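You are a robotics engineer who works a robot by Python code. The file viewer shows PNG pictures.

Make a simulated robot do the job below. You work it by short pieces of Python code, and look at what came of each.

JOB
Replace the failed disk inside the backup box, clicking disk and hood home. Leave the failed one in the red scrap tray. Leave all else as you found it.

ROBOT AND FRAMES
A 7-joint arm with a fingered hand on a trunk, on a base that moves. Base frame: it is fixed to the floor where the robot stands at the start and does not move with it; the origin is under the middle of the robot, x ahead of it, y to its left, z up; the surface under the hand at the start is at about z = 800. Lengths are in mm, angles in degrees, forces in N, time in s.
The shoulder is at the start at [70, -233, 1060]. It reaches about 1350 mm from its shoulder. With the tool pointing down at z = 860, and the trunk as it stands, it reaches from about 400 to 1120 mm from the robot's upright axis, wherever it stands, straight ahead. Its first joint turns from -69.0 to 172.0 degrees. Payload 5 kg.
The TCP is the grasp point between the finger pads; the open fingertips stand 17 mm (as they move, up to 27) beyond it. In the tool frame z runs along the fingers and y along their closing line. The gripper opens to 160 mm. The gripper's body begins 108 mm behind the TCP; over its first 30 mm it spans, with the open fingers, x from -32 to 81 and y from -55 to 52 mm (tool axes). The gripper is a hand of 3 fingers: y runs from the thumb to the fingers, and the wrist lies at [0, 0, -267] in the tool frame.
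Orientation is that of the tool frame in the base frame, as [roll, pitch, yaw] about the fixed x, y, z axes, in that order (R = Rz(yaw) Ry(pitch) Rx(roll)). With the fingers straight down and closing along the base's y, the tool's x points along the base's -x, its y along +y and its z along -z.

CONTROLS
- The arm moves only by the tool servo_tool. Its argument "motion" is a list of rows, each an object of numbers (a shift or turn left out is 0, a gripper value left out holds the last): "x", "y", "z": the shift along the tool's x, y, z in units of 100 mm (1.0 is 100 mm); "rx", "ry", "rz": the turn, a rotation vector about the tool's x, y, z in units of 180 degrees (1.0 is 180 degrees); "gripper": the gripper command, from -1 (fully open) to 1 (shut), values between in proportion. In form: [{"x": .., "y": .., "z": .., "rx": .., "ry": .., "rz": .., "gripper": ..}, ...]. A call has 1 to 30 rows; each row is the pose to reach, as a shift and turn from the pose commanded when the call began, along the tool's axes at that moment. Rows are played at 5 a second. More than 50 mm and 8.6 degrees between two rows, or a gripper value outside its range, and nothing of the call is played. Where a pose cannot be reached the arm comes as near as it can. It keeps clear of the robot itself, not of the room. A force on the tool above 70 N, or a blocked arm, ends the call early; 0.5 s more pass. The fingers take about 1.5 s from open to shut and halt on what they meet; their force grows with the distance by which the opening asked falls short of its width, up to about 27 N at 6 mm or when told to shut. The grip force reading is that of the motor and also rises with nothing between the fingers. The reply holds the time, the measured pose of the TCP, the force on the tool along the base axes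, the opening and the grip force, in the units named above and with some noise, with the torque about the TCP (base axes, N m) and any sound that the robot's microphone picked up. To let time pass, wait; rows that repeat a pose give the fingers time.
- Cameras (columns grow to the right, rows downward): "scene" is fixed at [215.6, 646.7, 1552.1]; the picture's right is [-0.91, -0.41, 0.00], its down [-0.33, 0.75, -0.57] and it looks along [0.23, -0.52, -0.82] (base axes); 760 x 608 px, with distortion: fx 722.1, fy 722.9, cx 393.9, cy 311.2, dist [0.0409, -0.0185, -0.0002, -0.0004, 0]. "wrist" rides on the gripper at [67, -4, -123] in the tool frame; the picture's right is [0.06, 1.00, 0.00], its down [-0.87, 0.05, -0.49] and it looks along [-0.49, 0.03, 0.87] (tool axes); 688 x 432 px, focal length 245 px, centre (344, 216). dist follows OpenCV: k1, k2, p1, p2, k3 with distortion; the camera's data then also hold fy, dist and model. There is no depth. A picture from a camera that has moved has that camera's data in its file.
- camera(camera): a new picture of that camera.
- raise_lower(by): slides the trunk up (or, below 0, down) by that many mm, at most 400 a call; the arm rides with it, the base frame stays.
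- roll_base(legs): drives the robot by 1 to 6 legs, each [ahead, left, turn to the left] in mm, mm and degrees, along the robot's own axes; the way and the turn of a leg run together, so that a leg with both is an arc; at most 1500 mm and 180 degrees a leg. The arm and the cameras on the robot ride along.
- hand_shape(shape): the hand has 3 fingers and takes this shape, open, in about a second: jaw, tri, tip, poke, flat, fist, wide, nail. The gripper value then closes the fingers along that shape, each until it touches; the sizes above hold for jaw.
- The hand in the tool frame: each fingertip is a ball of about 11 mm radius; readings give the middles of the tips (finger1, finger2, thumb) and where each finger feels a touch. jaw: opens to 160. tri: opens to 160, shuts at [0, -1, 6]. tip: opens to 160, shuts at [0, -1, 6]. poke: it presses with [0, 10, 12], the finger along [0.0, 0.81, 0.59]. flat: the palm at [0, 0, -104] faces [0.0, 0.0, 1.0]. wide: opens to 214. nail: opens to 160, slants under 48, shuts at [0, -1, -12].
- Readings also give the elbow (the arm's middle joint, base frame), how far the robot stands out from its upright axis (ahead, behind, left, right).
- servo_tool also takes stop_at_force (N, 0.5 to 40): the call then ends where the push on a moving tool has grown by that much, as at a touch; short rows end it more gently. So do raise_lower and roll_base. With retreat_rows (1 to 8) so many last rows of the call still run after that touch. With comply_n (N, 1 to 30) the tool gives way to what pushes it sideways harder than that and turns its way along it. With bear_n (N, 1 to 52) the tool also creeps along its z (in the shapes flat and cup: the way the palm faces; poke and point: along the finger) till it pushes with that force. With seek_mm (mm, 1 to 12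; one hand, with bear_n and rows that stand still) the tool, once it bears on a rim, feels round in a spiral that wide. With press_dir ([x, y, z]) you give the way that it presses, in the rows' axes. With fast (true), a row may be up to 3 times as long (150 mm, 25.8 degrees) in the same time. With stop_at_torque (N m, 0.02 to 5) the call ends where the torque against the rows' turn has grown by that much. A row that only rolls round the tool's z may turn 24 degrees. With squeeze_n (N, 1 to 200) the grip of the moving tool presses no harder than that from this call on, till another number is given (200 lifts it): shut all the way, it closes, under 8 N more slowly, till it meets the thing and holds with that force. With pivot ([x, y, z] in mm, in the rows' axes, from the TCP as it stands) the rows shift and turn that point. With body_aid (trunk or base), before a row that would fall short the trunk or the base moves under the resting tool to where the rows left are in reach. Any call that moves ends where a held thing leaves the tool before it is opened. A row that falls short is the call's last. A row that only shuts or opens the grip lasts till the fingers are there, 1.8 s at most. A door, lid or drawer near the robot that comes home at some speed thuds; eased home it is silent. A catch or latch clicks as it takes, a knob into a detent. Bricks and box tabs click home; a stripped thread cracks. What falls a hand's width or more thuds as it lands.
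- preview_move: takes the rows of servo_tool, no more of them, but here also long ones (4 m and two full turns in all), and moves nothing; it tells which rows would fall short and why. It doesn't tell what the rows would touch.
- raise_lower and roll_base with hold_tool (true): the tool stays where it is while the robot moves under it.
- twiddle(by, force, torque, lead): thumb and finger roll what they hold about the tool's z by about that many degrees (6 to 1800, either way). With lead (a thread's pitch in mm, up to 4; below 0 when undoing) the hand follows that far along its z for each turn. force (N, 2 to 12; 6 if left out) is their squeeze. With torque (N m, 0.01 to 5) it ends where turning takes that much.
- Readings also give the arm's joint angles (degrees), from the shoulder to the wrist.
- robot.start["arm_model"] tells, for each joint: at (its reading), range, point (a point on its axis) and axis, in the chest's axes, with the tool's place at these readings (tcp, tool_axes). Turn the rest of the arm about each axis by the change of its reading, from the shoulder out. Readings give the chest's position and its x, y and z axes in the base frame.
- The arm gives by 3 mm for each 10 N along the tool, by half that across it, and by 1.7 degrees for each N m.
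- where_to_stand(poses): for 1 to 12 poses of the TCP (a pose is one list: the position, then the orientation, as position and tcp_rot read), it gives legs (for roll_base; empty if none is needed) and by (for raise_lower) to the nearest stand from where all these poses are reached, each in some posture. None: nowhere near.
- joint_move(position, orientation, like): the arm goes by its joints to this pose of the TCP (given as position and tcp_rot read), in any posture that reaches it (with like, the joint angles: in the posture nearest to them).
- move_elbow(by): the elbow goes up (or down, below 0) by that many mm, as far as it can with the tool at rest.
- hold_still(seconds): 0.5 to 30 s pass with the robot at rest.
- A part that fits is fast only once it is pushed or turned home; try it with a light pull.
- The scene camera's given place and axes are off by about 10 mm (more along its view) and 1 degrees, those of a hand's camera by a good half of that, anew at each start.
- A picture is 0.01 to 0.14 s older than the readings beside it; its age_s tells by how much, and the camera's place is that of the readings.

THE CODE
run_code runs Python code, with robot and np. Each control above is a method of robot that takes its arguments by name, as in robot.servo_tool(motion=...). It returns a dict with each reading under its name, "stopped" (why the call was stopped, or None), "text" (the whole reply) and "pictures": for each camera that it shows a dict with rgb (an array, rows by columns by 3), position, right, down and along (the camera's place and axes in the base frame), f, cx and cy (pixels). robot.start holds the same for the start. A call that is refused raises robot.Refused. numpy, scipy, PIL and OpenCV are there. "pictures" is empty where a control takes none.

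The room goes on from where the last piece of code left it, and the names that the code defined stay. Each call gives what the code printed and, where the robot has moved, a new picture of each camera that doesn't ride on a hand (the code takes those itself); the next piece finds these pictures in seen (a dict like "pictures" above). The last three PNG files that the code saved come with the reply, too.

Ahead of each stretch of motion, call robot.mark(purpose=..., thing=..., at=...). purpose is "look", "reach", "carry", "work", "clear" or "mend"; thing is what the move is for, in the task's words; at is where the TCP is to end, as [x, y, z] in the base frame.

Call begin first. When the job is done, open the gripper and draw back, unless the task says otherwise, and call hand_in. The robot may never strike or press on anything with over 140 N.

Request:
begin()

```text
The code runs in /workdir/runs/start0.
t: 0.0
position: [693.7, 4.3, 962.5]
tcp_rot: [179.9, -0.1, -179.9]
contact_force: [-0.1, 0.2, 0.3]
ft_torque: [-0.01, 0.01, -0.05]
gripper_width: 160.0
grasp_force: 0.1
shape: jaw
fingertips: [[15.8, 90.3, 6.5], [-15.4, 90.0, 7.0], [0.5, -93.1, 5.5]]
joint angles: [121.9, 20.6, -100.8, 104.1, -83.7, 28.8, 82.2]
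elbow: [531.0, -396.1, 1335.7]
trunk travel left (down, up): [-450.0, 490.0]
robot x, y, heading: [1.0, -1.0, 0.0]
stands out: [750.0, 280.0, 280.0, 478.0]
chest position: [4.3, -2.5, 1060.0]
chest axes: [[1.0, 0.0, -0.0045], [0.0, 1.0, 0.0025], [0.0045, -0.0025, 1.0]]
at 0 s; pictures: scene
```

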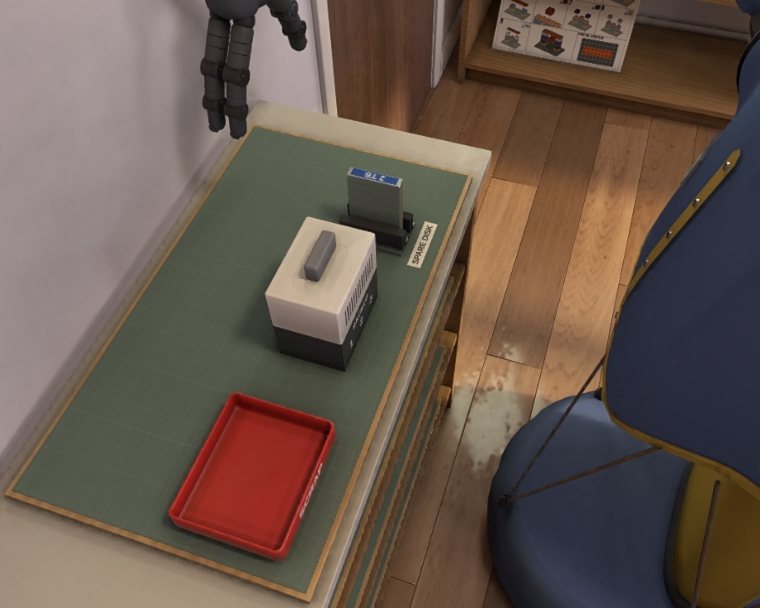

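```python
import numpy as np, cv2
from PIL import Image
print(robot.start.keys())
for k,v in robot.start.items():
    if k not in('pictures',): print(k, v)
s=robot.camera(camera='scene'); w=robot.camera(camera='wrist')
S=s['pictures']['scene']; W=w['pictures']['wrist']
for P in (S,W): print({k:v for k,v in P.items() if k!='rgb'})
Image.fromarray(W['rgb']).resize((1376,864),Image.LANCZOS).save('w.png')
Image.fromarray(S['rgb']).crop((240,140,480,400)).resize((960,1040),Image.LANCZOS).save('s.png')
```

```text
dict_keys(['stopped', 'text', 't', 'position', 'tcp_rot', 'contact_force', 'ft_torque', 'gripper_width', 'grasp_force', 'shape', 'fingertips', 'joint angles', 'elbow', 'trunk travel left (down, up)', 'robot x, y, heading', 'stands out', 'chest position', 'chest axes', 'pictures', 'arm_model'])
stopped None
text t: 0.0
position: [693.7, 4.3, 962.5]
tcp_rot: [179.9, -0.1, -179.9]
contact_force: [-0.1, 0.2, 0.3]
ft_torque: [-0.01, 0.01, -0.05]
gripper_width: 160.0
grasp_force: 0.1
shape: jaw
fingertips: [[15.8, 90.3, 6.5], [-15.4, 90.0, 7.0], [0.5, -93.1, 5.5]]
joint angles: [121.9, 20.6, -100.8, 104.1, -83.7, 28.8, 82.2]
elbow: [531.0, -396.1, 1335.7]
trunk travel left (down, up): [-450.0, 490.0]
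robot x, y, heading: [1.0, -1.0, 0.0]
stands out: [750.0, 280.0, 280.0, 478.0]
chest position: [4.3, -2.5, 1060.0]
chest axes: [[1.0, 0.0, -0.0045], [0.0, 1.0, 0.0025], [0.0045, -0.0025, 1.0]]
t 0.0
position [693.7, 4.3, 962.5]
tcp_rot [179.9, -0.1, -179.9]
contact_force [-0.1, 0.2, 0.3]
ft_torque [-0.01, 0.01, -0.05]
gripper_width 160.0
grasp_force 0.1
shape jaw
fingertips [[15.8, 90.3, 6.5], [-15.4, 90.0, 7.0], [0.5, -93.1, 5.5]]
joint angles [121.9, 20.6, -100.8, 104.1, -83.7, 28.8, 82.2]
elbow [531.0, -396.1, 1335.7]
trunk travel left (down, up) [-450.0, 490.0]
robot x, y, heading [1.0, -1.0, 0.0]
stands out [750.0, 280.0, 280.0, 478.0]
chest position [4.3, -2.5, 1060.0]
chest axes [[1.0, 0.0, -0.0045], [0.0, 1.0, 0.0025], [0.0045, -0.0025, 1.0]]
arm_model {'at': [121.87, 20.62, -100.79, 104.05, -83.72, 28.83, 82.18], 'range': [[-66.0, 170.0], [-23.0, 147.0], [-147.0, 147.0], [2.0, 144.0], [-84.0, 84.0], [-115.0, 115.0], [-172.0, 172.0]], 'point': [[65.2, -142.7, 1.2], [65.2, -230.6, 1.4], [198.7, -289.7, 85.4], [525.1, -393.0, 282.4], [637.5, 17.1, 259.0], [683.1, 10.6, 176.8], [683.6, 10.3, 121.8]], 'axis': [[0.0, -1.0, 0.0025], [0.5319, -0.0021, -0.8468], [0.7926, -0.3509, 0.4987], [-0.4667, 0.1774, 0.8665], [0.8642, -0.1171, 0.4894], [0.1361, 0.9907, -0.0032], [0.0076, -0.0043, -1.0]], 'slides': [False, False, False, False, False, False, False], 'tcp': [685.2, 9.4, -89.9], 'tool_axes': [[-1.0, 0.0, -0.0076], [0.0, 1.0, -0.0043], [0.0076, -0.0043, -1.0]]}
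{'position': array([ 215.6,  646.7, 1552.1]), 'right': array([-0.9127, -0.4087,  0.    ]), 'down': array([-0.3347,  0.7474, -0.5739]), 'along': array([ 0.2346, -0.5238, -0.8189]), 'f': 722.1, 'cx': 393.9, 'cy': 311.2, 'fy': 722.9, 'dist': array([ 0.0409, -0.0185, -0.0002, -0.0004,  0.    ]), 'model': 'radial', 'age_s': 0.106}
{'position': array([ 626.9,   -0. , 1085.1]), 'right': array([-6.200e-02,  9.981e-01,  2.000e-04]), 'down': array([0.8697, 0.054 , 0.4905]), 'along': array([ 0.4896,  0.0306, -0.8714]), 'f': 244.6, 'cx': 344.0, 'cy': 216.0, 'age_s': 0.11}
at 0 s; pictures: w.png, s.png
```

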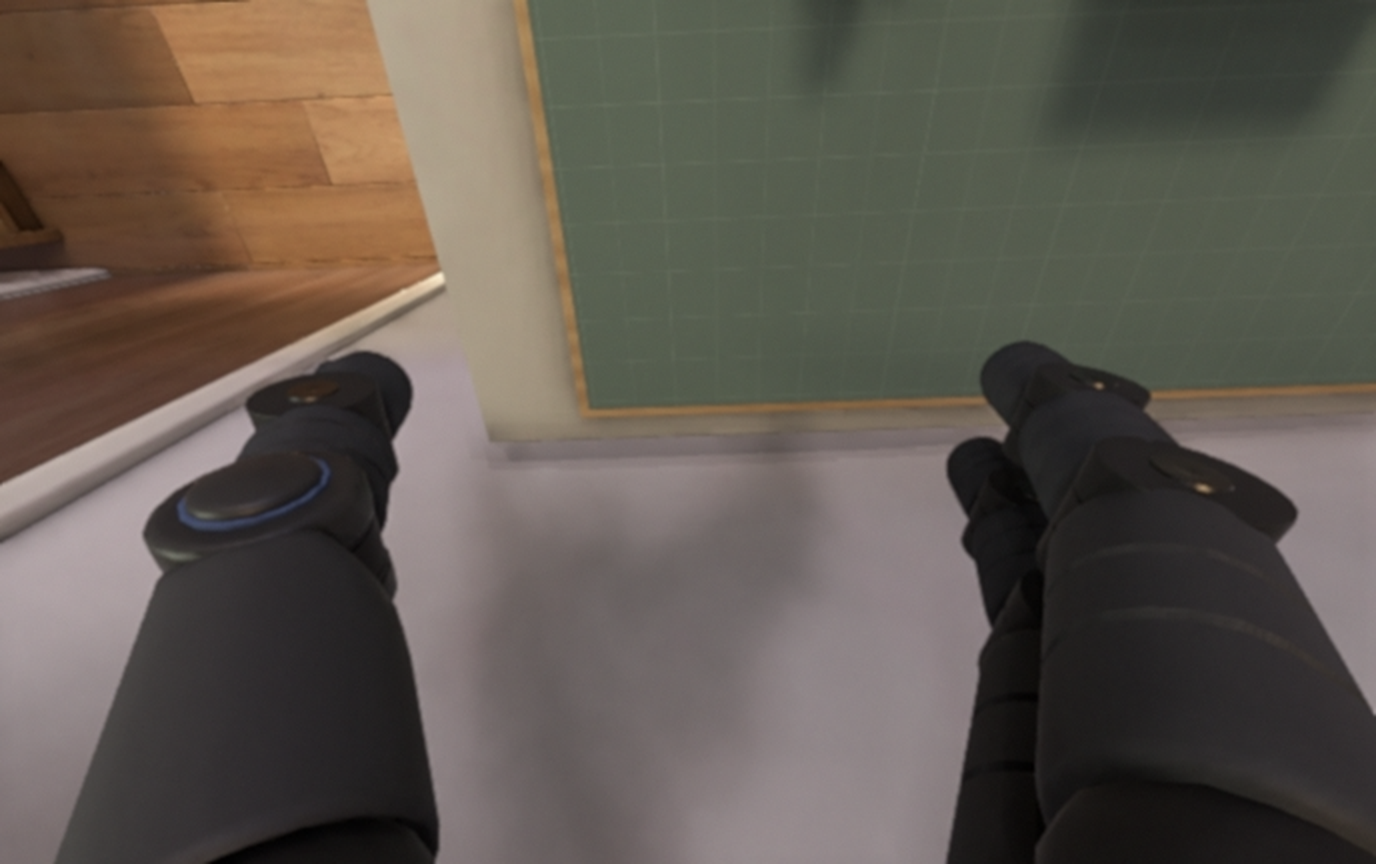

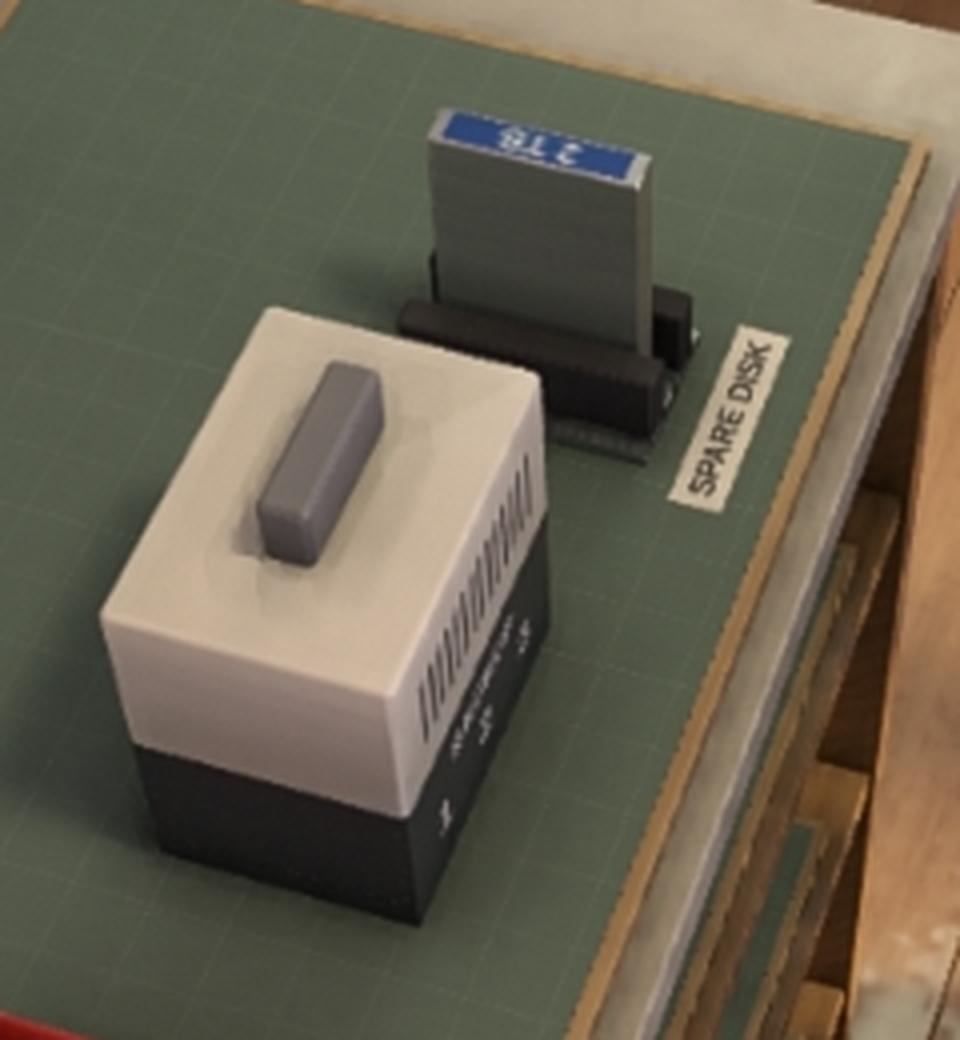

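```python
from scipy.spatial.transform import Rotation as Rot
from scipy.optimize import least_squares
np.set_printoptions(precision=1,suppress=True)
def ray(P,u,v):
    if 'dist' in P:
        K=np.array([[P['f'],0,P['cx']],[0,P.get('fy',P['f']),P['cy']],[0,0,1]])
        x,y=cv2.undistortPoints(np.array([[[u,v]]],float),K,np.array(P['dist']))[0,0]
    else: x,y=(u-P['cx'])/P['f'],(v-P['cy'])/P['f']
    d=np.array(P['along'])+x*np.array(P['right'])+y*np.array(P['down'])
    return np.array(P['position'],float),d/np.linalg.norm(d)
def onz(P,u,v,z):
    o,d=ray(P,u,v); return o+d*(z-o[2])/d[2]
def proj(P,X):
    X=np.atleast_2d(np.array(X,float))-np.array(P['position'])
    c=np.stack([X@np.array(P['right']),X@np.array(P['down']),X@np.array(P['along'])],1)
    x=c[:,0]/c[:,2];y=c[:,1]/c[:,2]
    if 'dist' in P:
        k1,k2,p1,p2,k3=P['dist'];r2=x*x+y*y;f=1+k1*r2+k2*r2**2+k3*r2**3
        x,y=x*f+2*p1*x*y+p2*(r2+2*x*x),y*f+p1*(r2+2*y*y)+2*p2*x*y
    return np.stack([P['cx']+P['f']*x,P['cy']+P.get('fy',P['f'])*y],1)
def tri(obs):
    A=np.zeros((3,3));b=np.zeros(3)
    for P,u,v in obs:
        o,d=ray(P,u,v);M=np.eye(3)-np.outer(d,d);A+=M;b+=M@o
    X=np.linalg.solve(A,b)
    return X,[ (proj(P,X)[0]-[u,v]).round(1).tolist() for P,u,v in obs]
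print(tri([(S,253,126),(W,293,206.5)]))
print(tri([(S,259,100),(W,244.5,220)]))
c=lambda x,y:(240+x/4-0.375,140+y/4-0.375)
for n,p in dict(mat1=(253,126),mat2=(471,175),mat3=(312,600),mat4=(6,495),tabl=(491,151),b1=c(160,852),b2=c(418,925),b3=c(552,630),lab=c(730,420)).items(): print(n,onz(S,*p,800))
def vert(P,pb,pt,z):
    B=onz(P,*pb,z)
    r=least_squares(lambda h:proj(P,B+[0,0,h[0]])[0]-pt,[50]);return B,r.x,r.fun
print(vert(S,c(160,852),c(102,612),800))
print(vert(S,c(418,925),c(392,697),800))
print(vert(S,c(552,630),c(541,374),800))
print(vert(S,c(418,925),c(408,818),800))
Image.fromarray(S['rgb']).crop((150,370,360,580)).resize((840,840),Image.LANCZOS).save('t.png')
Image.fromarray(S['rgb']).crop((480,0,680,100)).resize((1200,600),Image.LANCZOS).save('u.png')
```

```text
(array([769.4, -56.4, 808. ]), [[-2.0, -0.9], [-0.5, -2.4]])
(array([ 801.1, -125.8,  795.4]), [[-1.7, -0.8], [-0.4, -2.1]])
mat1 [771.7 -63.5 800. ]
mat2 [ 427.4 -102.2  800. ]
mat3 [362.6 516.6 800. ]
mat4 [711.3 553.6 800. ]
tabl [ 417.9 -161.6  800. ]
b1 [533.2 279.  800. ]
b2 [449.9 269.9 800. ]
b3 [459.3 154.  800. ]
lab [441.2  49.2 800. ]
(array([533.2, 279. , 800. ]), array([122.8]), array([-0.3,  0.1]))
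(array([449.9, 269.9, 800. ]), array([119.8]), array([ 0.1, -0. ]))
(array([459.3, 154. , 800. ]), array([124.4]), array([ 0.7, -0. ]))
(array([449.9, 269.9, 800. ]), array([59.6]), array([-0.5,  0.1]))
at 0 s; pictures: t.png, u.png
```

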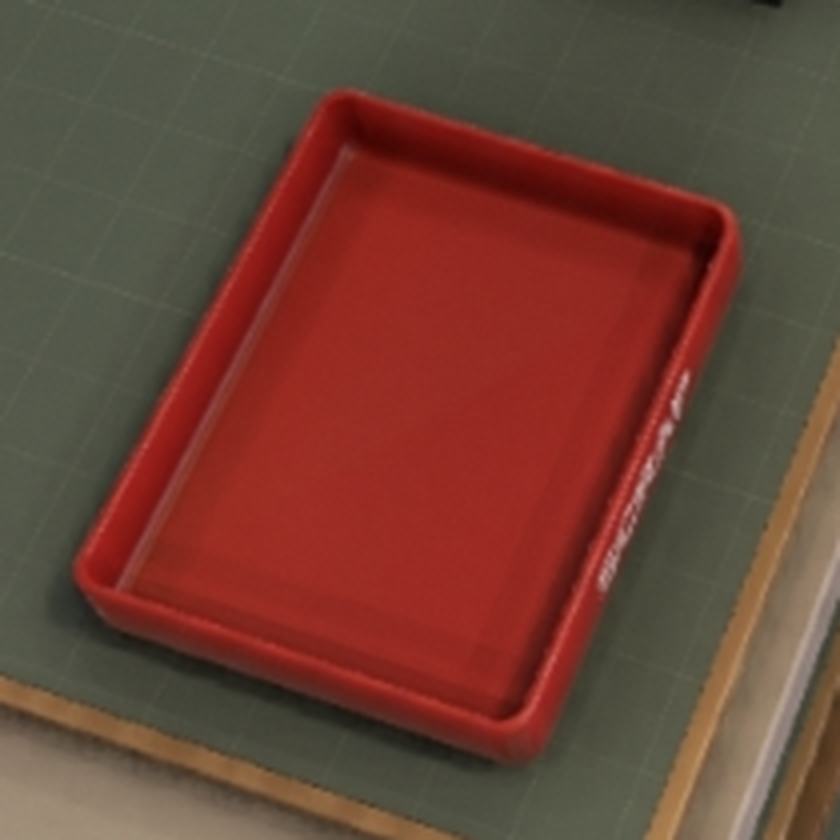

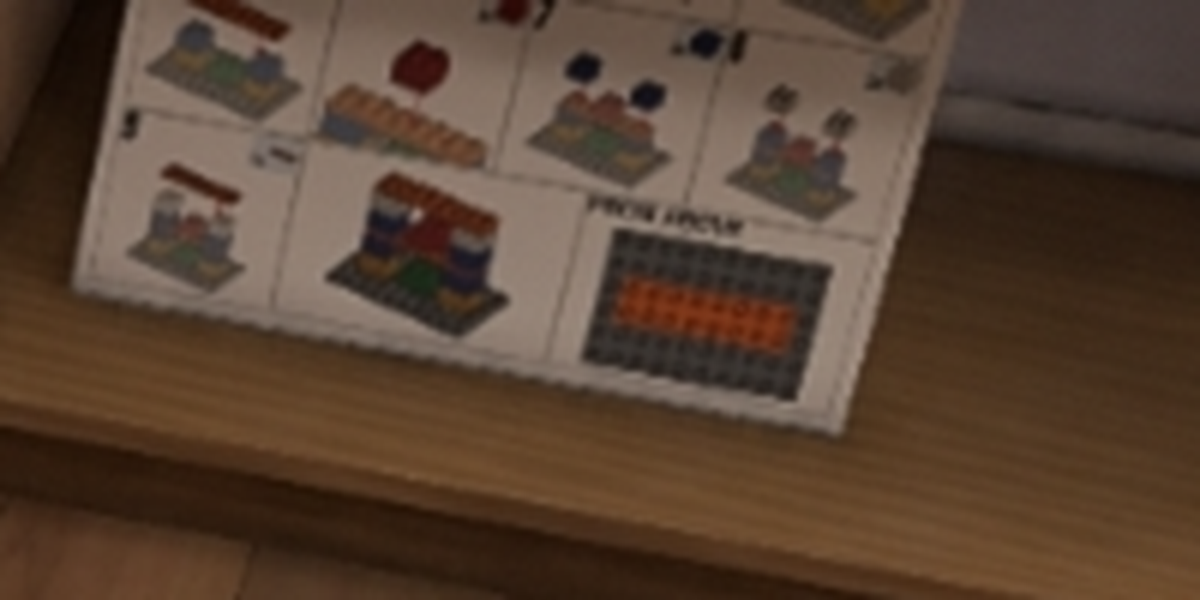

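```python
for n,p in dict(t1=c(102,612),t2=c(392,697),t3=c(541,374),t4=c(272,305)).items(): print(n,onz(S,*p,922))
print('handle base',onz(S,*c(266,556),922),onz(S,*c(312,566),922),onz(S,*c(385,415),922))
print(vert(S,c(266,556),c(258,508),922))
for p in (c(258,508),c(303,520),c(381,370),c(334,360)): print(onz(S,*p,944))
print('stand',onz(S,*c(648,463),800))
for z in (880,890,900,910):
    print(z,[onz(S,*p,z) for p in (c(430,135),c(445,110),c(651,158),c(638,187))])
ct=lambda x,y:(150+x/4-0.375,370+y/4-0.375)
print('tray',[onz(S,*ct(*p),825) for p in ((330,85),(745,205),(535,740),(68,580))])
def Rm(r): return Rot.from_euler('xyz',r['tcp_rot'],degrees=True)
def down(yaw): # yaw: heading of tool y (thumb->fingers) in base
    a=np.radians(yaw); y=np.array([np.cos(a),np.sin(a),0]); z=np.array([0,0,-1.]); x=np.cross(y,z)
    return Rot.from_matrix(np.stack([x,y,z],1))
def row(p0,R0,p,R,g=None):
    d=R0.inv().apply(np.array(p,float)-p0)/100; rv=(R0.inv()*R).as_rotvec()/np.pi
    r=dict(x=float(d[0]),y=float(d[1]),z=float(d[2]),rx=float(rv[0]),ry=float(rv[1]),rz=float(rv[2]))
    if g is not None: r['gripper']=float(g)
    return r
p0=np.array(s['position']) if 'position' in s else np.array(robot.start['position']);R0=Rm(robot.start)
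for yaw in (6,186):
    pts=[[496,216,1060],[496,216,941],[496,216,1040],[640,230,1000],[640,230,880],[496,216,1000],[496,216,900],[470,430,1000],[470,430,880],[500,50,1000],[500,50,880]]
    rows=[row(p0,R0,p,down(yaw)) for p in pts]
    print(yaw,robot.preview_move(motion=rows)['text'])
```

```text
t1 [533.5 278.3 922. ]
t2 [449.3 271.3 922. ]
t3 [461.  152.5 922. ]
t4 [544.1 160.6 922. ]
handle base [502.  243.2 922. ] [488.9 241.1 922. ] [495.  184.6 922. ]
(array([502. , 243.2, 922. ]), array([21.]), array([ 0., -0.]))
[501.6 243.9 944. ]
[488.7 242.5 944. ]
[493.6 186.6 944. ]
[507.2 188.7 944. ]
stand [459.   77.8 800. ]
880 [array([554. ,  40.9, 880. ]), array([554.6,  28.5, 880. ]), array([483.8,  20.9, 880. ]), array([482.3,  34.6, 880. ])]
890 [array([548.9,  50. , 890. ]), array([549.5,  37.7, 890. ]), array([479.8,  30.3, 890. ]), array([478.4,  43.7, 890. ])]
900 [array([543.9,  59. , 900. ]), array([544.5,  46.9, 900. ]), array([475.8,  39.6, 900. ]), array([474.4,  52.8, 900. ])]
910 [array([538.9,  68. , 910. ]), array([539.5,  56.1, 910. ]), array([471.8,  48.9, 910. ]), array([470.4,  61.9, 910. ])]
tray [array([546.8, 357.9, 825. ]), array([422. , 343.5, 825. ]), array([403.6, 494.8, 825. ]), array([532.1, 507.8, 825. ])]
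6 would fall short: row 1, 2, 3, 4, 5, 6, 7, 8, 9, 10, 11 (row 1: joint 5, 7 at its end (1 is at the shoulder); short by 54.0 mm and 15.0 degrees; another posture of the arm reaches the last pose; with body_aid the robot looks for a place from which the rows are in reach)
fingertips at the last pose, as now bent (base frame): [[587.0, 76.0, 874.0], [590.0, 46.0, 874.0], [408.0, 42.0, 876.0]]
186 would fall short: row 8 (row 8: the arm would meet the robot's body; short by 23.0 mm and 0.0 degrees; another posture of the arm reaches the last pose; with body_aid the robot looks for a place from which the rows are in reach)
fingertips at the last pose, as now bent (base frame): [[411.0, 27.0, 874.0], [408.0, 57.0, 874.0], [591.0, 61.0, 876.0]]
at 0 s; pictures: scene
```

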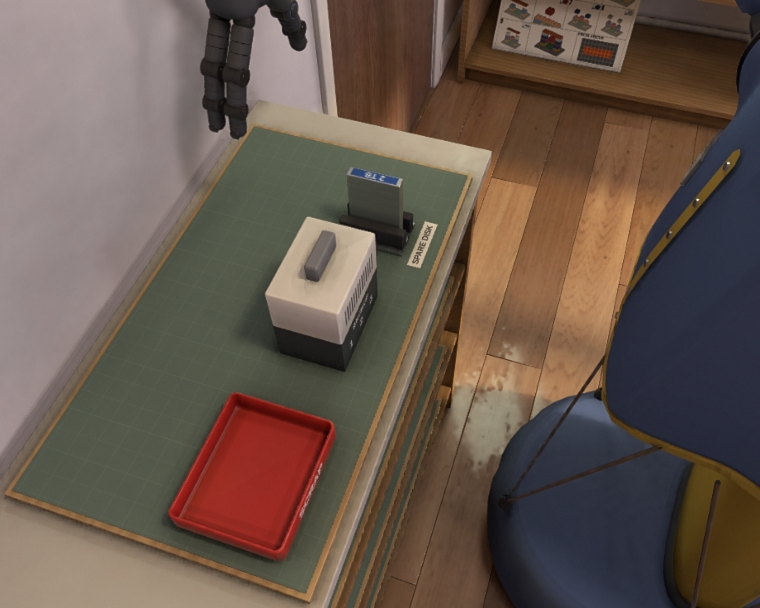

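```python
from scipy.spatial.transform import Slerp
from scipy.interpolate import CubicSpline, PchipInterpolator
class St: pass
st=St(); st.p=np.array(robot.start['position'],float); st.R=Rm(robot.start); st.g=-1.0
G=lambda w: float(np.clip(1-w/80.,-1,1))
def short(r):
    print({k:r[k] for k in ('t','stopped','position','tcp_rot','contact_force','ft_torque','gripper_width','grasp_force') if k in r})
    ex=[l for l in r['text'].split('\n') if not l.startswith(('t:','position','tcp_rot','contact_force','ft_torque','gripper_width','grasp_force','shape','elbow','trunk','robot x','stands','chest'))]
    print('\n'.join(ex))
def plan(wps,step=40,ang=7.5,n=None,ease=True):
    # wps: list of (p,R,g); smooth path from the commanded pose
    P=[st.p]+[np.array(w[0],float) for w in wps]; Rs=[st.R]+[w[1] for w in wps]
    gs=[st.g]
    for w in wps: gs.append(gs[-1] if len(w)<3 or w[2] is None else w[2])
    d=[max(np.linalg.norm(P[i+1]-P[i])/step,np.degrees((Rs[i].inv()*Rs[i+1]).magnitude())/ang,1e-3) for i in range(len(wps))]
    T=np.r_[0,np.cumsum(d)]
    fp=PchipInterpolator(T,np.array(P)); fr=Slerp(T,Rot.concatenate(Rs))
    N=n or max(1,int(np.ceil(T[-1]*(1.15 if ease else 1))))
    while True:
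        u=np.arange(1,N+1)/N
        if ease and N>2:
            a=min(0.25,1.5/N); v=1/(1-a)
            u=np.where(u<a,v*u*u/(2*a),np.where(u>1-a,1-v*(1-u)**2/(2*a),v*(u-a/2)))
        t=np.clip(u*T[-1],0,T[-1]); pp=fp(t); rr=fr(t); gg=np.interp(t,T,gs)
        ap=np.vstack([st.p,pp]); ar=Rot.concatenate([st.R,rr])
        if np.linalg.norm(np.diff(ap,axis=0),axis=1).max()<49 and np.degrees((ar[:-1].inv()*ar[1:]).magnitude()).max()<8.5: break
        N+=1
    return [row(st.p,st.R,pp[i],rr[i],gg[i]) for i in range(N)],P[-1],Rs[-1],gs[-1]
def go(wps,step=40,ang=7.5,n=None,ease=True,hold=0,check=True,**kw):
    rows,p,R,g=plan(wps,step,ang,n,ease); rows+= [rows[-1]]*hold
    assert len(rows)<=30,len(rows)
    if check:
        t=robot.preview_move(motion=rows)['text']
        if 'would fall short' in t: print('PREVIEW',t); return None
    r=robot.servo_tool(motion=rows,**kw); st.g=g
    if r['stopped'] or 'bear_n' in kw or 'comply_n' in kw: st.p=np.array(r['position'],float); st.R=Rm(r)
    else: st.p,st.R=p,R
    st.last=r; print(len(rows),'rows; cmd',st.p); short(r); return r
PICS={}
def snap(name,cam='wrist',scale=2,save=True):
    r=robot.camera(camera=cam); P=r['pictures'][cam]; P['r']={k:v for k,v in r.items() if k!='pictures'}; P['last']=getattr(st,'last',robot.start); PICS[name]=P
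    if save:
        im=Image.fromarray(P['rgb']); im.resize((im.width*scale,im.height*scale),Image.LANCZOS).save(name+'.png')
    return P
def crop(P,box,k,name,gamma=1.0):
    a=P['rgb']
    if gamma!=1: a=(255*(a/255.)**gamma).astype(np.uint8)
    Image.fromarray(a).crop(box).resize(((box[2]-box[0])*k,(box[3]-box[1])*k),Image.BICUBIC).save(name+'.png')
    return lambda x,y:(box[0]+(x+0.5)/k-0.5,box[1]+(y+0.5)/k-0.5)
PICS['S0']=S;PICS['W0']=W
robot.mark(purpose='reach',thing='hood of the backup box',at=[497,215,941])
r=go([([640,35,1020],down(118),-1),([545,105,1045],down(165),G(130))])
W1=snap('W1')
print(W1['r'].keys())
```

```text
12 rows; cmd [ 545.  105. 1045.]
{'t': 3.6, 'stopped': None, 'position': [544.4, 106.0, 1044.8], 'tcp_rot': [-180.0, -0.2, -105.0], 'contact_force': [0.4, -0.3, 0.1], 'ft_torque': [0.03, -0.03, 0.03], 'gripper_width': 127.0, 'grasp_force': 0.2}
fingertips: [[14.8, 74.6, 6.0], [-15.1, 74.4, 6.3], [-0.2, -76.0, 4.6]]
joint angles: [141.0, 12.3, -104.9, 113.7, -65.2, 43.9, 29.5]
joints allow a turn about the tool's z of: [140.0, -210.0]
dict_keys(['stopped', 'text', 'taken'])
at 4 s; pictures: scene, W1.png
```

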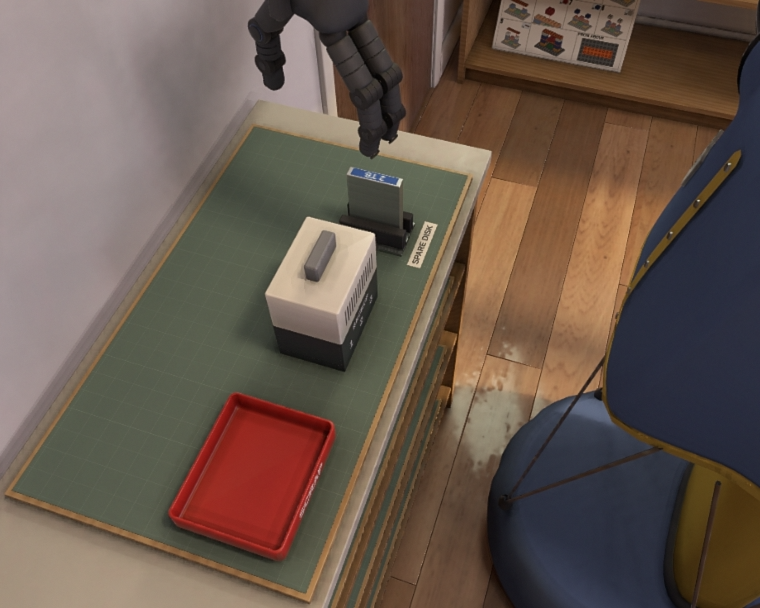

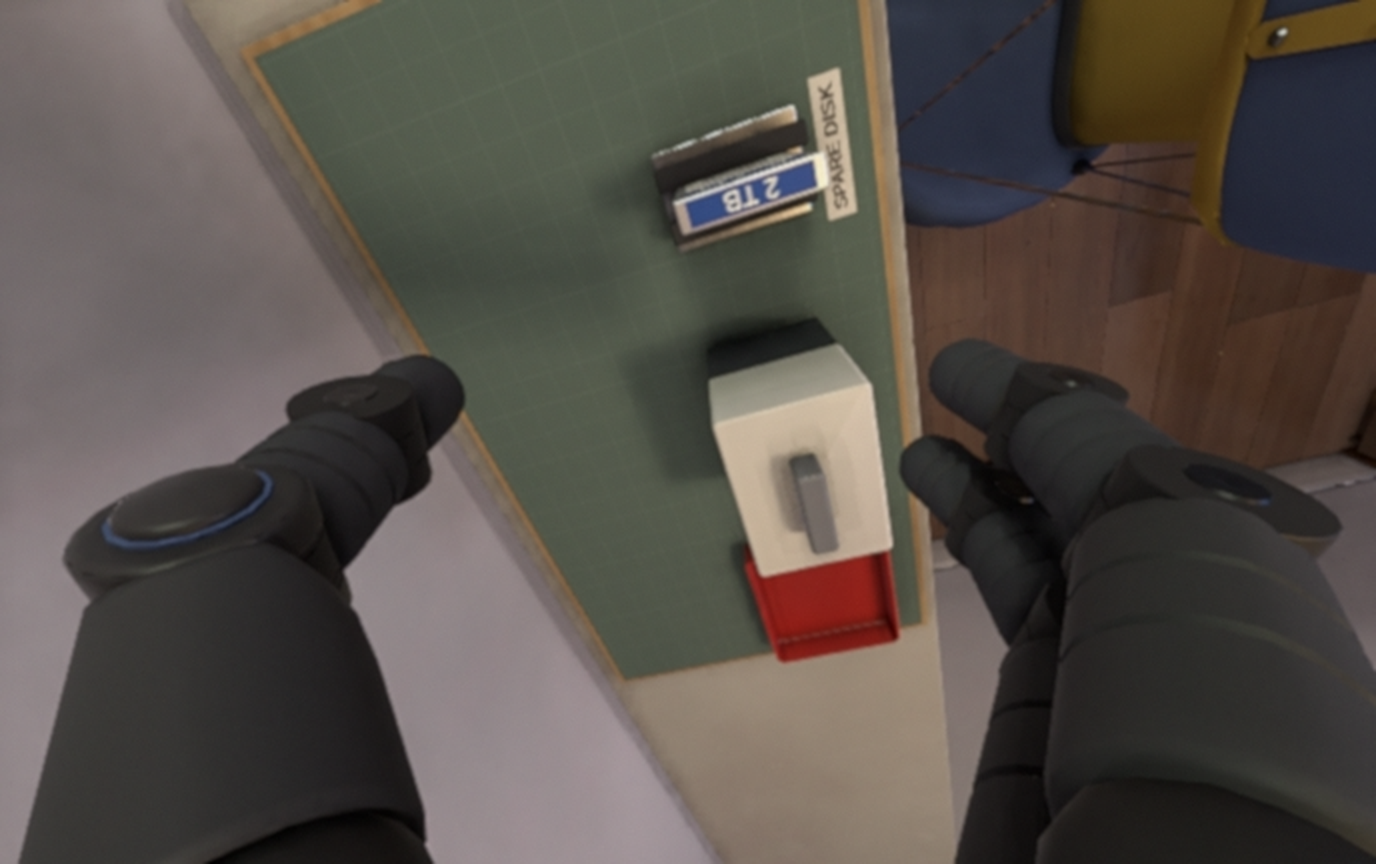

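```python
print({k:v for k,v in W1.items() if k not in('rgb','last')})
def avg(name,cam='wrist',n=4):
    Ps=[robot.camera(camera=cam)['pictures'][cam] for i in range(n)]
    P=dict(Ps[0]); P['rgb']=np.mean([q['rgb'] for q in Ps],0).round().astype(np.uint8)
    for k in ('position','right','down','along'): P[k]=np.mean([q[k] for q in Ps],0)
    P['last']=getattr(st,'last',robot.start); PICS[name]=P; return P
W1=avg('W1'); S1=avg('S1','scene')
f1=crop(W1,(310,25,440,135),8,'a')
f2=crop(W1,(340,150,470,340),6,'b')
f3=crop(S1,(325,155,445,275),8,'c')
```

```text
{'position': array([ 530.9,   42.1, 1167.7]), 'right': array([-1. ,  0.2, -0. ]), 'down': array([0.2, 0.9, 0.5]), 'along': array([ 0.1,  0.5, -0.9]), 'f': 244.6, 'cx': 344.0, 'cy': 216.0, 'age_s': 0.121, 'r': {'stopped': None, 'text': 'taken', 'taken': ''}}
at 4 s; pictures: a.png, b.png, c.png
```

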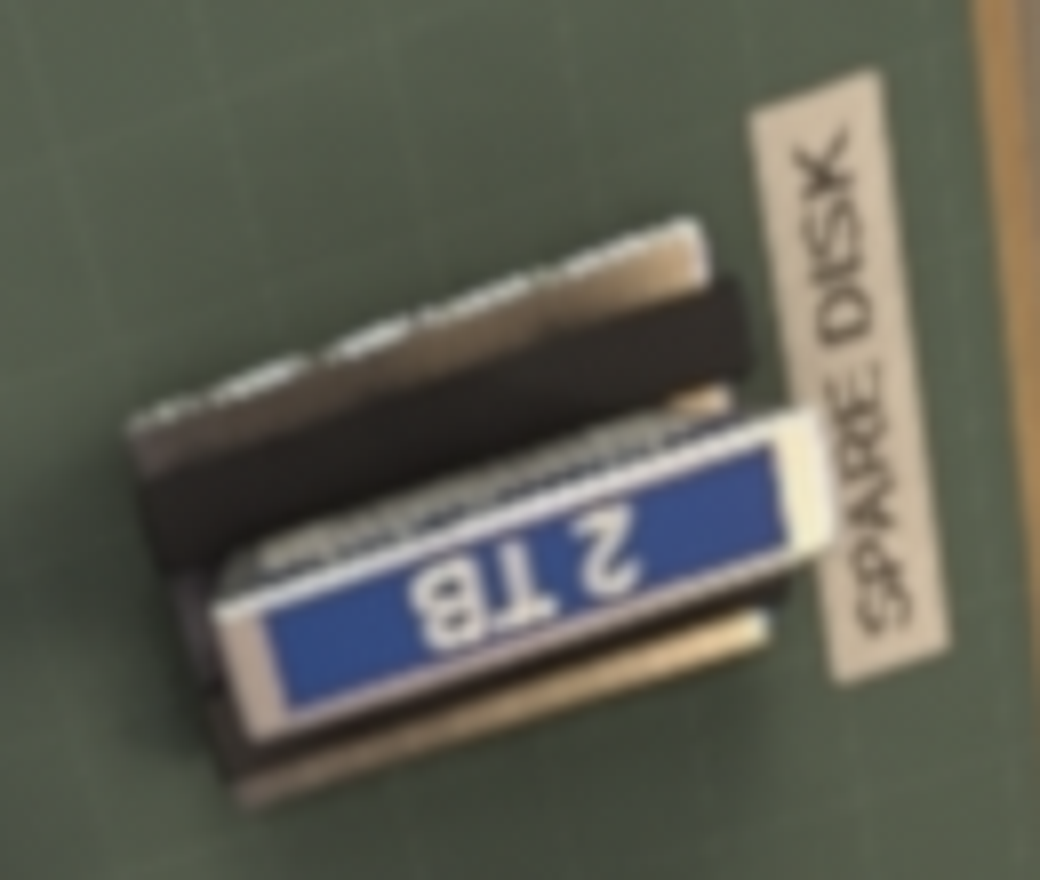

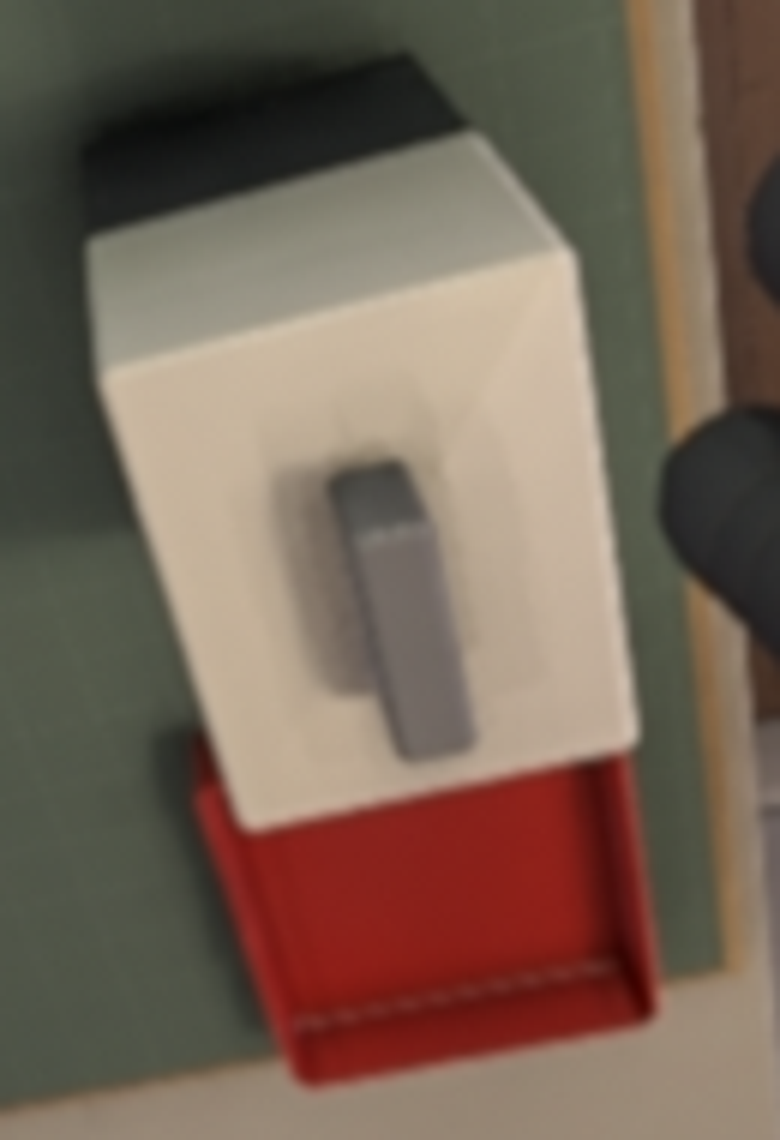

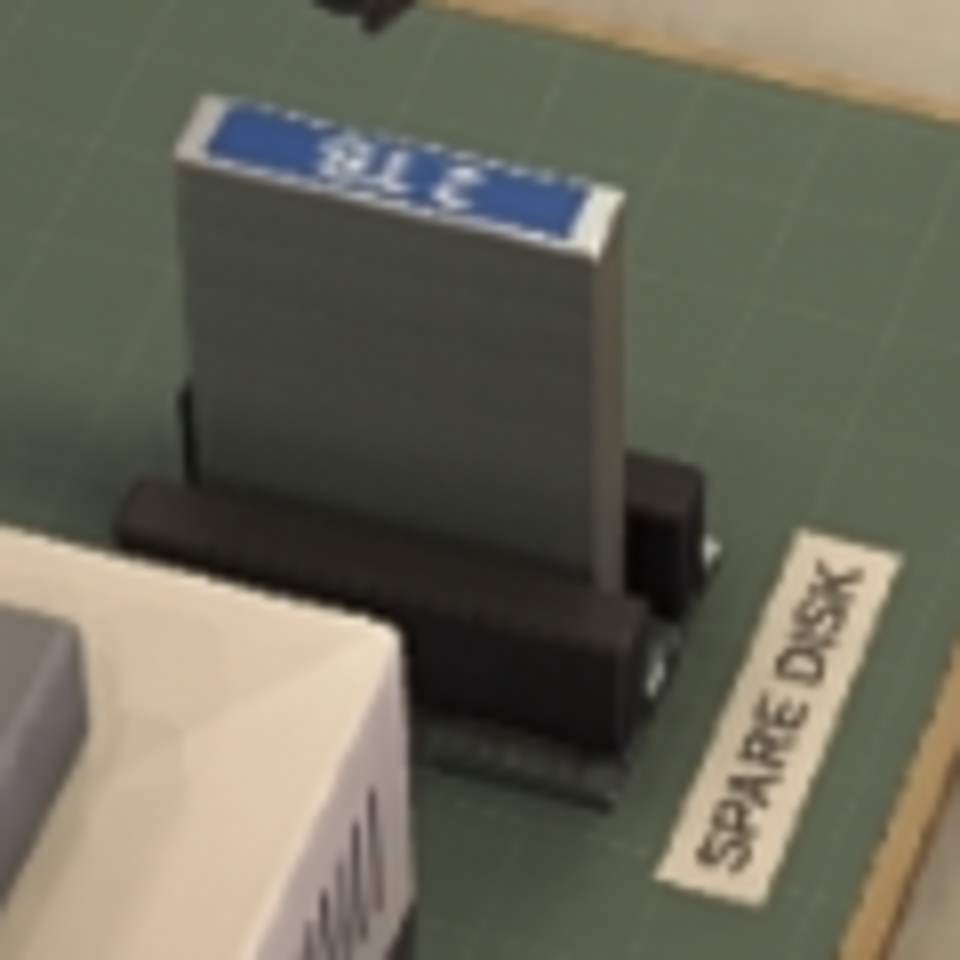

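```python
OBS={}
def add(n,pic,uv): OBS.setdefault(n,{})[pic]=uv
for n,a,b in [('sp_pp',(175,155),(252,745)),('sp_pm',(203,92),(212,603)),('sp_mm',(625,190),(815,403)),('sp_mp',(598,262),(835,547)),
 ('lb_pm',(803,527),(750,113)),('lb_mm',(905,555),(878,66)),('lb_mp',(762,908),(952,648)),('lb_pp',(655,878),(838,688))]:
    add(n,'S1',f3(*a)); add(n,'W1',f1(*b))
for n,a,b in [('h_pp',(101,613),(245,833)),('h_mp',(392,697),(640,745)),('h_mm',(541,374),(575,252)),('h_pm',(272,305),(102,378))]:
    add(n,'S1',c(*a)); add(n,'W1',f2(*b))
for n,o in OBS.items(): print(n,tri([(PICS[k],*uv) for k,uv in o.items()]))
def sheet(items,name,h=14,k=10,cols=4,gamma=1.0):
    n=len(items); rows=(n+cols-1)//cols; out=np.zeros((rows*(2*h*k+4),cols*(2*h*k+4),3),np.uint8)
    for i,(pic,u,v) in enumerate(items):
        a=PICS[pic]['rgb']; a=(255*(a/255.)**gamma).astype(np.uint8)
        M=np.array([[k,0,h*k-k*u],[0,k,h*k-k*v]],float)
        t=cv2.warpAffine(a,M,(2*h*k,2*h*k),flags=cv2.INTER_CUBIC)
        cv2.drawMarker(t,(h*k,h*k),(255,0,255),cv2.MARKER_CROSS,14,1)
        cv2.putText(t,f'{pic} {u:.1f},{v:.1f}',(3,14),cv2.FONT_HERSHEY_SIMPLEX,0.45,(255,255,0),1)
        y,x=(i//cols)*(2*h*k+4),(i%cols)*(2*h*k+4); out[y:y+2*h*k,x:x+2*h*k]=t
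    Image.fromarray(out).save(name+'.png')
sheet([('S1',254,127),('W0',294,204.5),('W1',127,28.5),('S1',12,491),('W1',312,339),('S1',306,593),('W1',459,312),('S1',467,176)],'a')
```

```text
sp_pp (array([539. ,  73.2, 913.7]), [[-1.4, -0.1], [1.4, -1.1]])
sp_pm (array([541.1,  57.3, 912.2]), [[-0.8, -0.1], [0.8, -0.7]])
sp_mm (array([470.8,  51. , 913.5]), [[-0.3, 0.0], [0.3, -0.3]])
sp_mp (array([469. ,  66. , 912.5]), [[-0.5, 0.1], [0.5, -0.5]])
lb_pm (array([452.7,  14.6, 808. ]), [[-0.6, 0.1], [0.6, -0.6]])
lb_mm (array([433.9,  12.9, 807.8]), [[-0.3, 0.1], [0.3, -0.3]])
lb_mp (array([426. ,  95. , 809.2]), [[-0.4, 0.0], [0.3, -0.3]])
lb_pp (array([444.7,  97.1, 809.8]), [[-0.8, 0.1], [0.6, -0.5]])
h_pp (array([529.7, 285.9, 934. ]), [[-2.0, -0.6], [1.3, -0.9]])
h_mp (array([445.9, 278.3, 933.3]), [[-0.9, -0.1], [0.6, -0.3]])
h_mm (array([457.4, 161.2, 932.7]), [[-0.6, 0.0], [0.6, -0.4]])
h_pm (array([540.9, 169. , 932.5]), [[-1.9, -0.4], [1.7, -1.1]])
at 4 s; pictures: a.png
```

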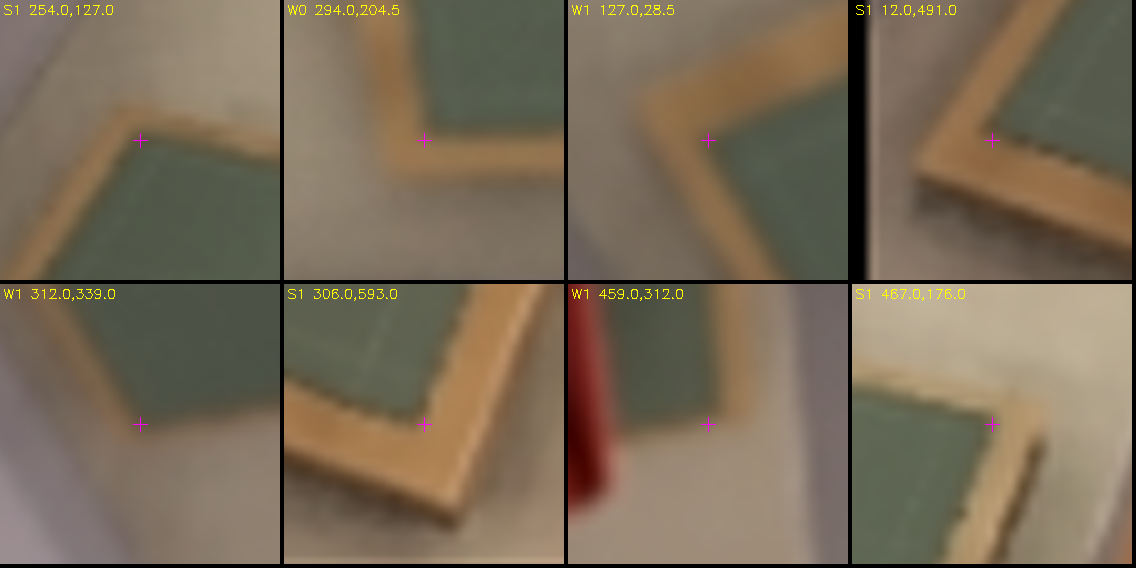

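```python
add('m_pm','S1',(253.3,126.1));add('m_pm','W0',(294.3,204.0));add('m_pm','W1',(127.2,28.5))
add('m_pp','S1',(11.3,490.3));add('m_pp','W1',(311.8,338.5))
add('m_mp','S1',(305.5,593.0));add('m_mp','W1',(460.3,311.2))
robot.mark(purpose='reach',thing='hood of the backup box',at=[494,223,952])
r=go([([508,185,1032],down(180),G(100)),([494,223,1000],down(185.5),G(80))],step=30)
W2=avg('W2'); S2=avg('S2','scene')
Image.fromarray(W2['rgb']).resize((1376,864),Image.LANCZOS).save('a.png')
```

```text
6 rows; cmd [ 494.  223. 1000.]
{'t': 5.3, 'stopped': None, 'position': [493.1, 223.3, 999.7], 'tcp_rot': [179.9, -0.5, -84.9], 'contact_force': [0.1, 0.4, 0.3], 'ft_torque': [-0.02, -0.03, -0.04], 'gripper_width': 77.8, 'grasp_force': 0.0}
fingertips: [[14.4, 47.8, 6.1], [-14.2, 48.2, 6.4], [-0.1, -51.5, 5.5]]
joint angles: [139.0, 0.7, -101.7, 111.1, -59.7, 41.4, 21.2]
joints allow a turn about the tool's z of: [150.0, -210.0]
at 5 s; pictures: scene, a.png
```

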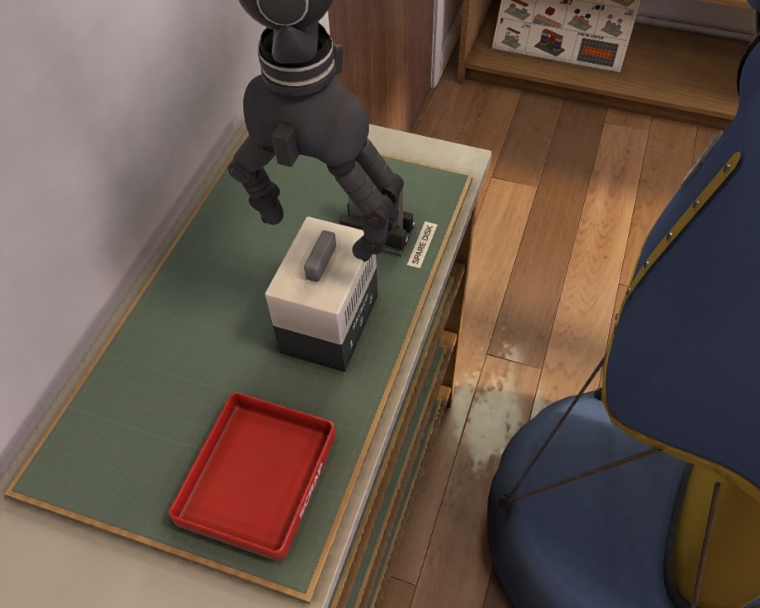

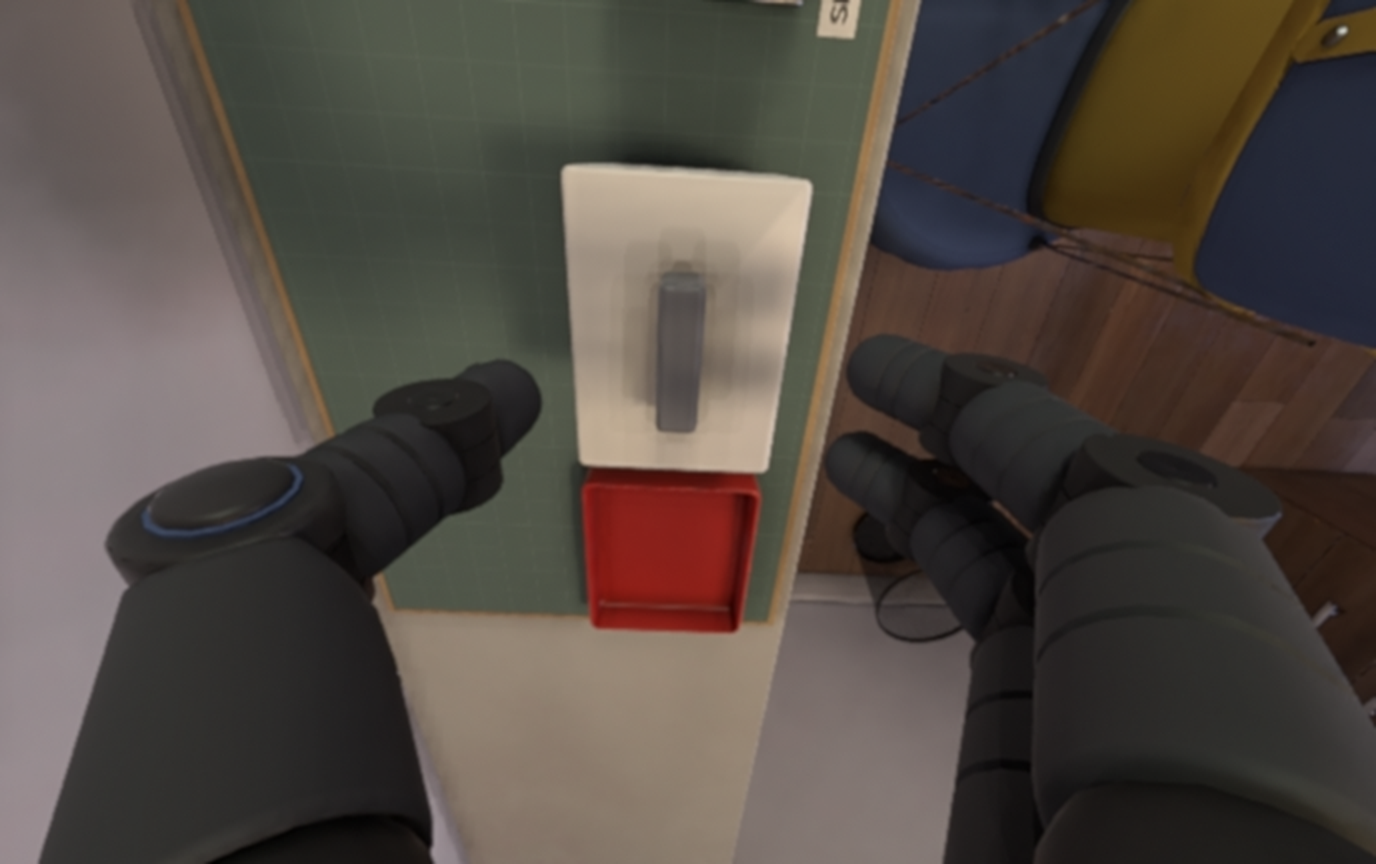

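```python
sheet([('W2',281,82),('W2',406,90),('W2',384,236),('W2',290,232),('W2',408,18),('W2',427,19),('W2',197,303.5),('W2',383.5,310)],'a')
sheet([('W2',249,201),('W2',444,188),('W2',429,232),('W1',211,199),('W1',486,190),('W1',467,234),('W0',184,197),('W0',512,192),('W0',490,235)],'b',h=30,k=6,cols=3,gamma=0.6)
f4=crop(S2,(220,140,420,280),6,'c',0.6)
```

```text
at 5 s; pictures: a.png, b.png, c.png
```

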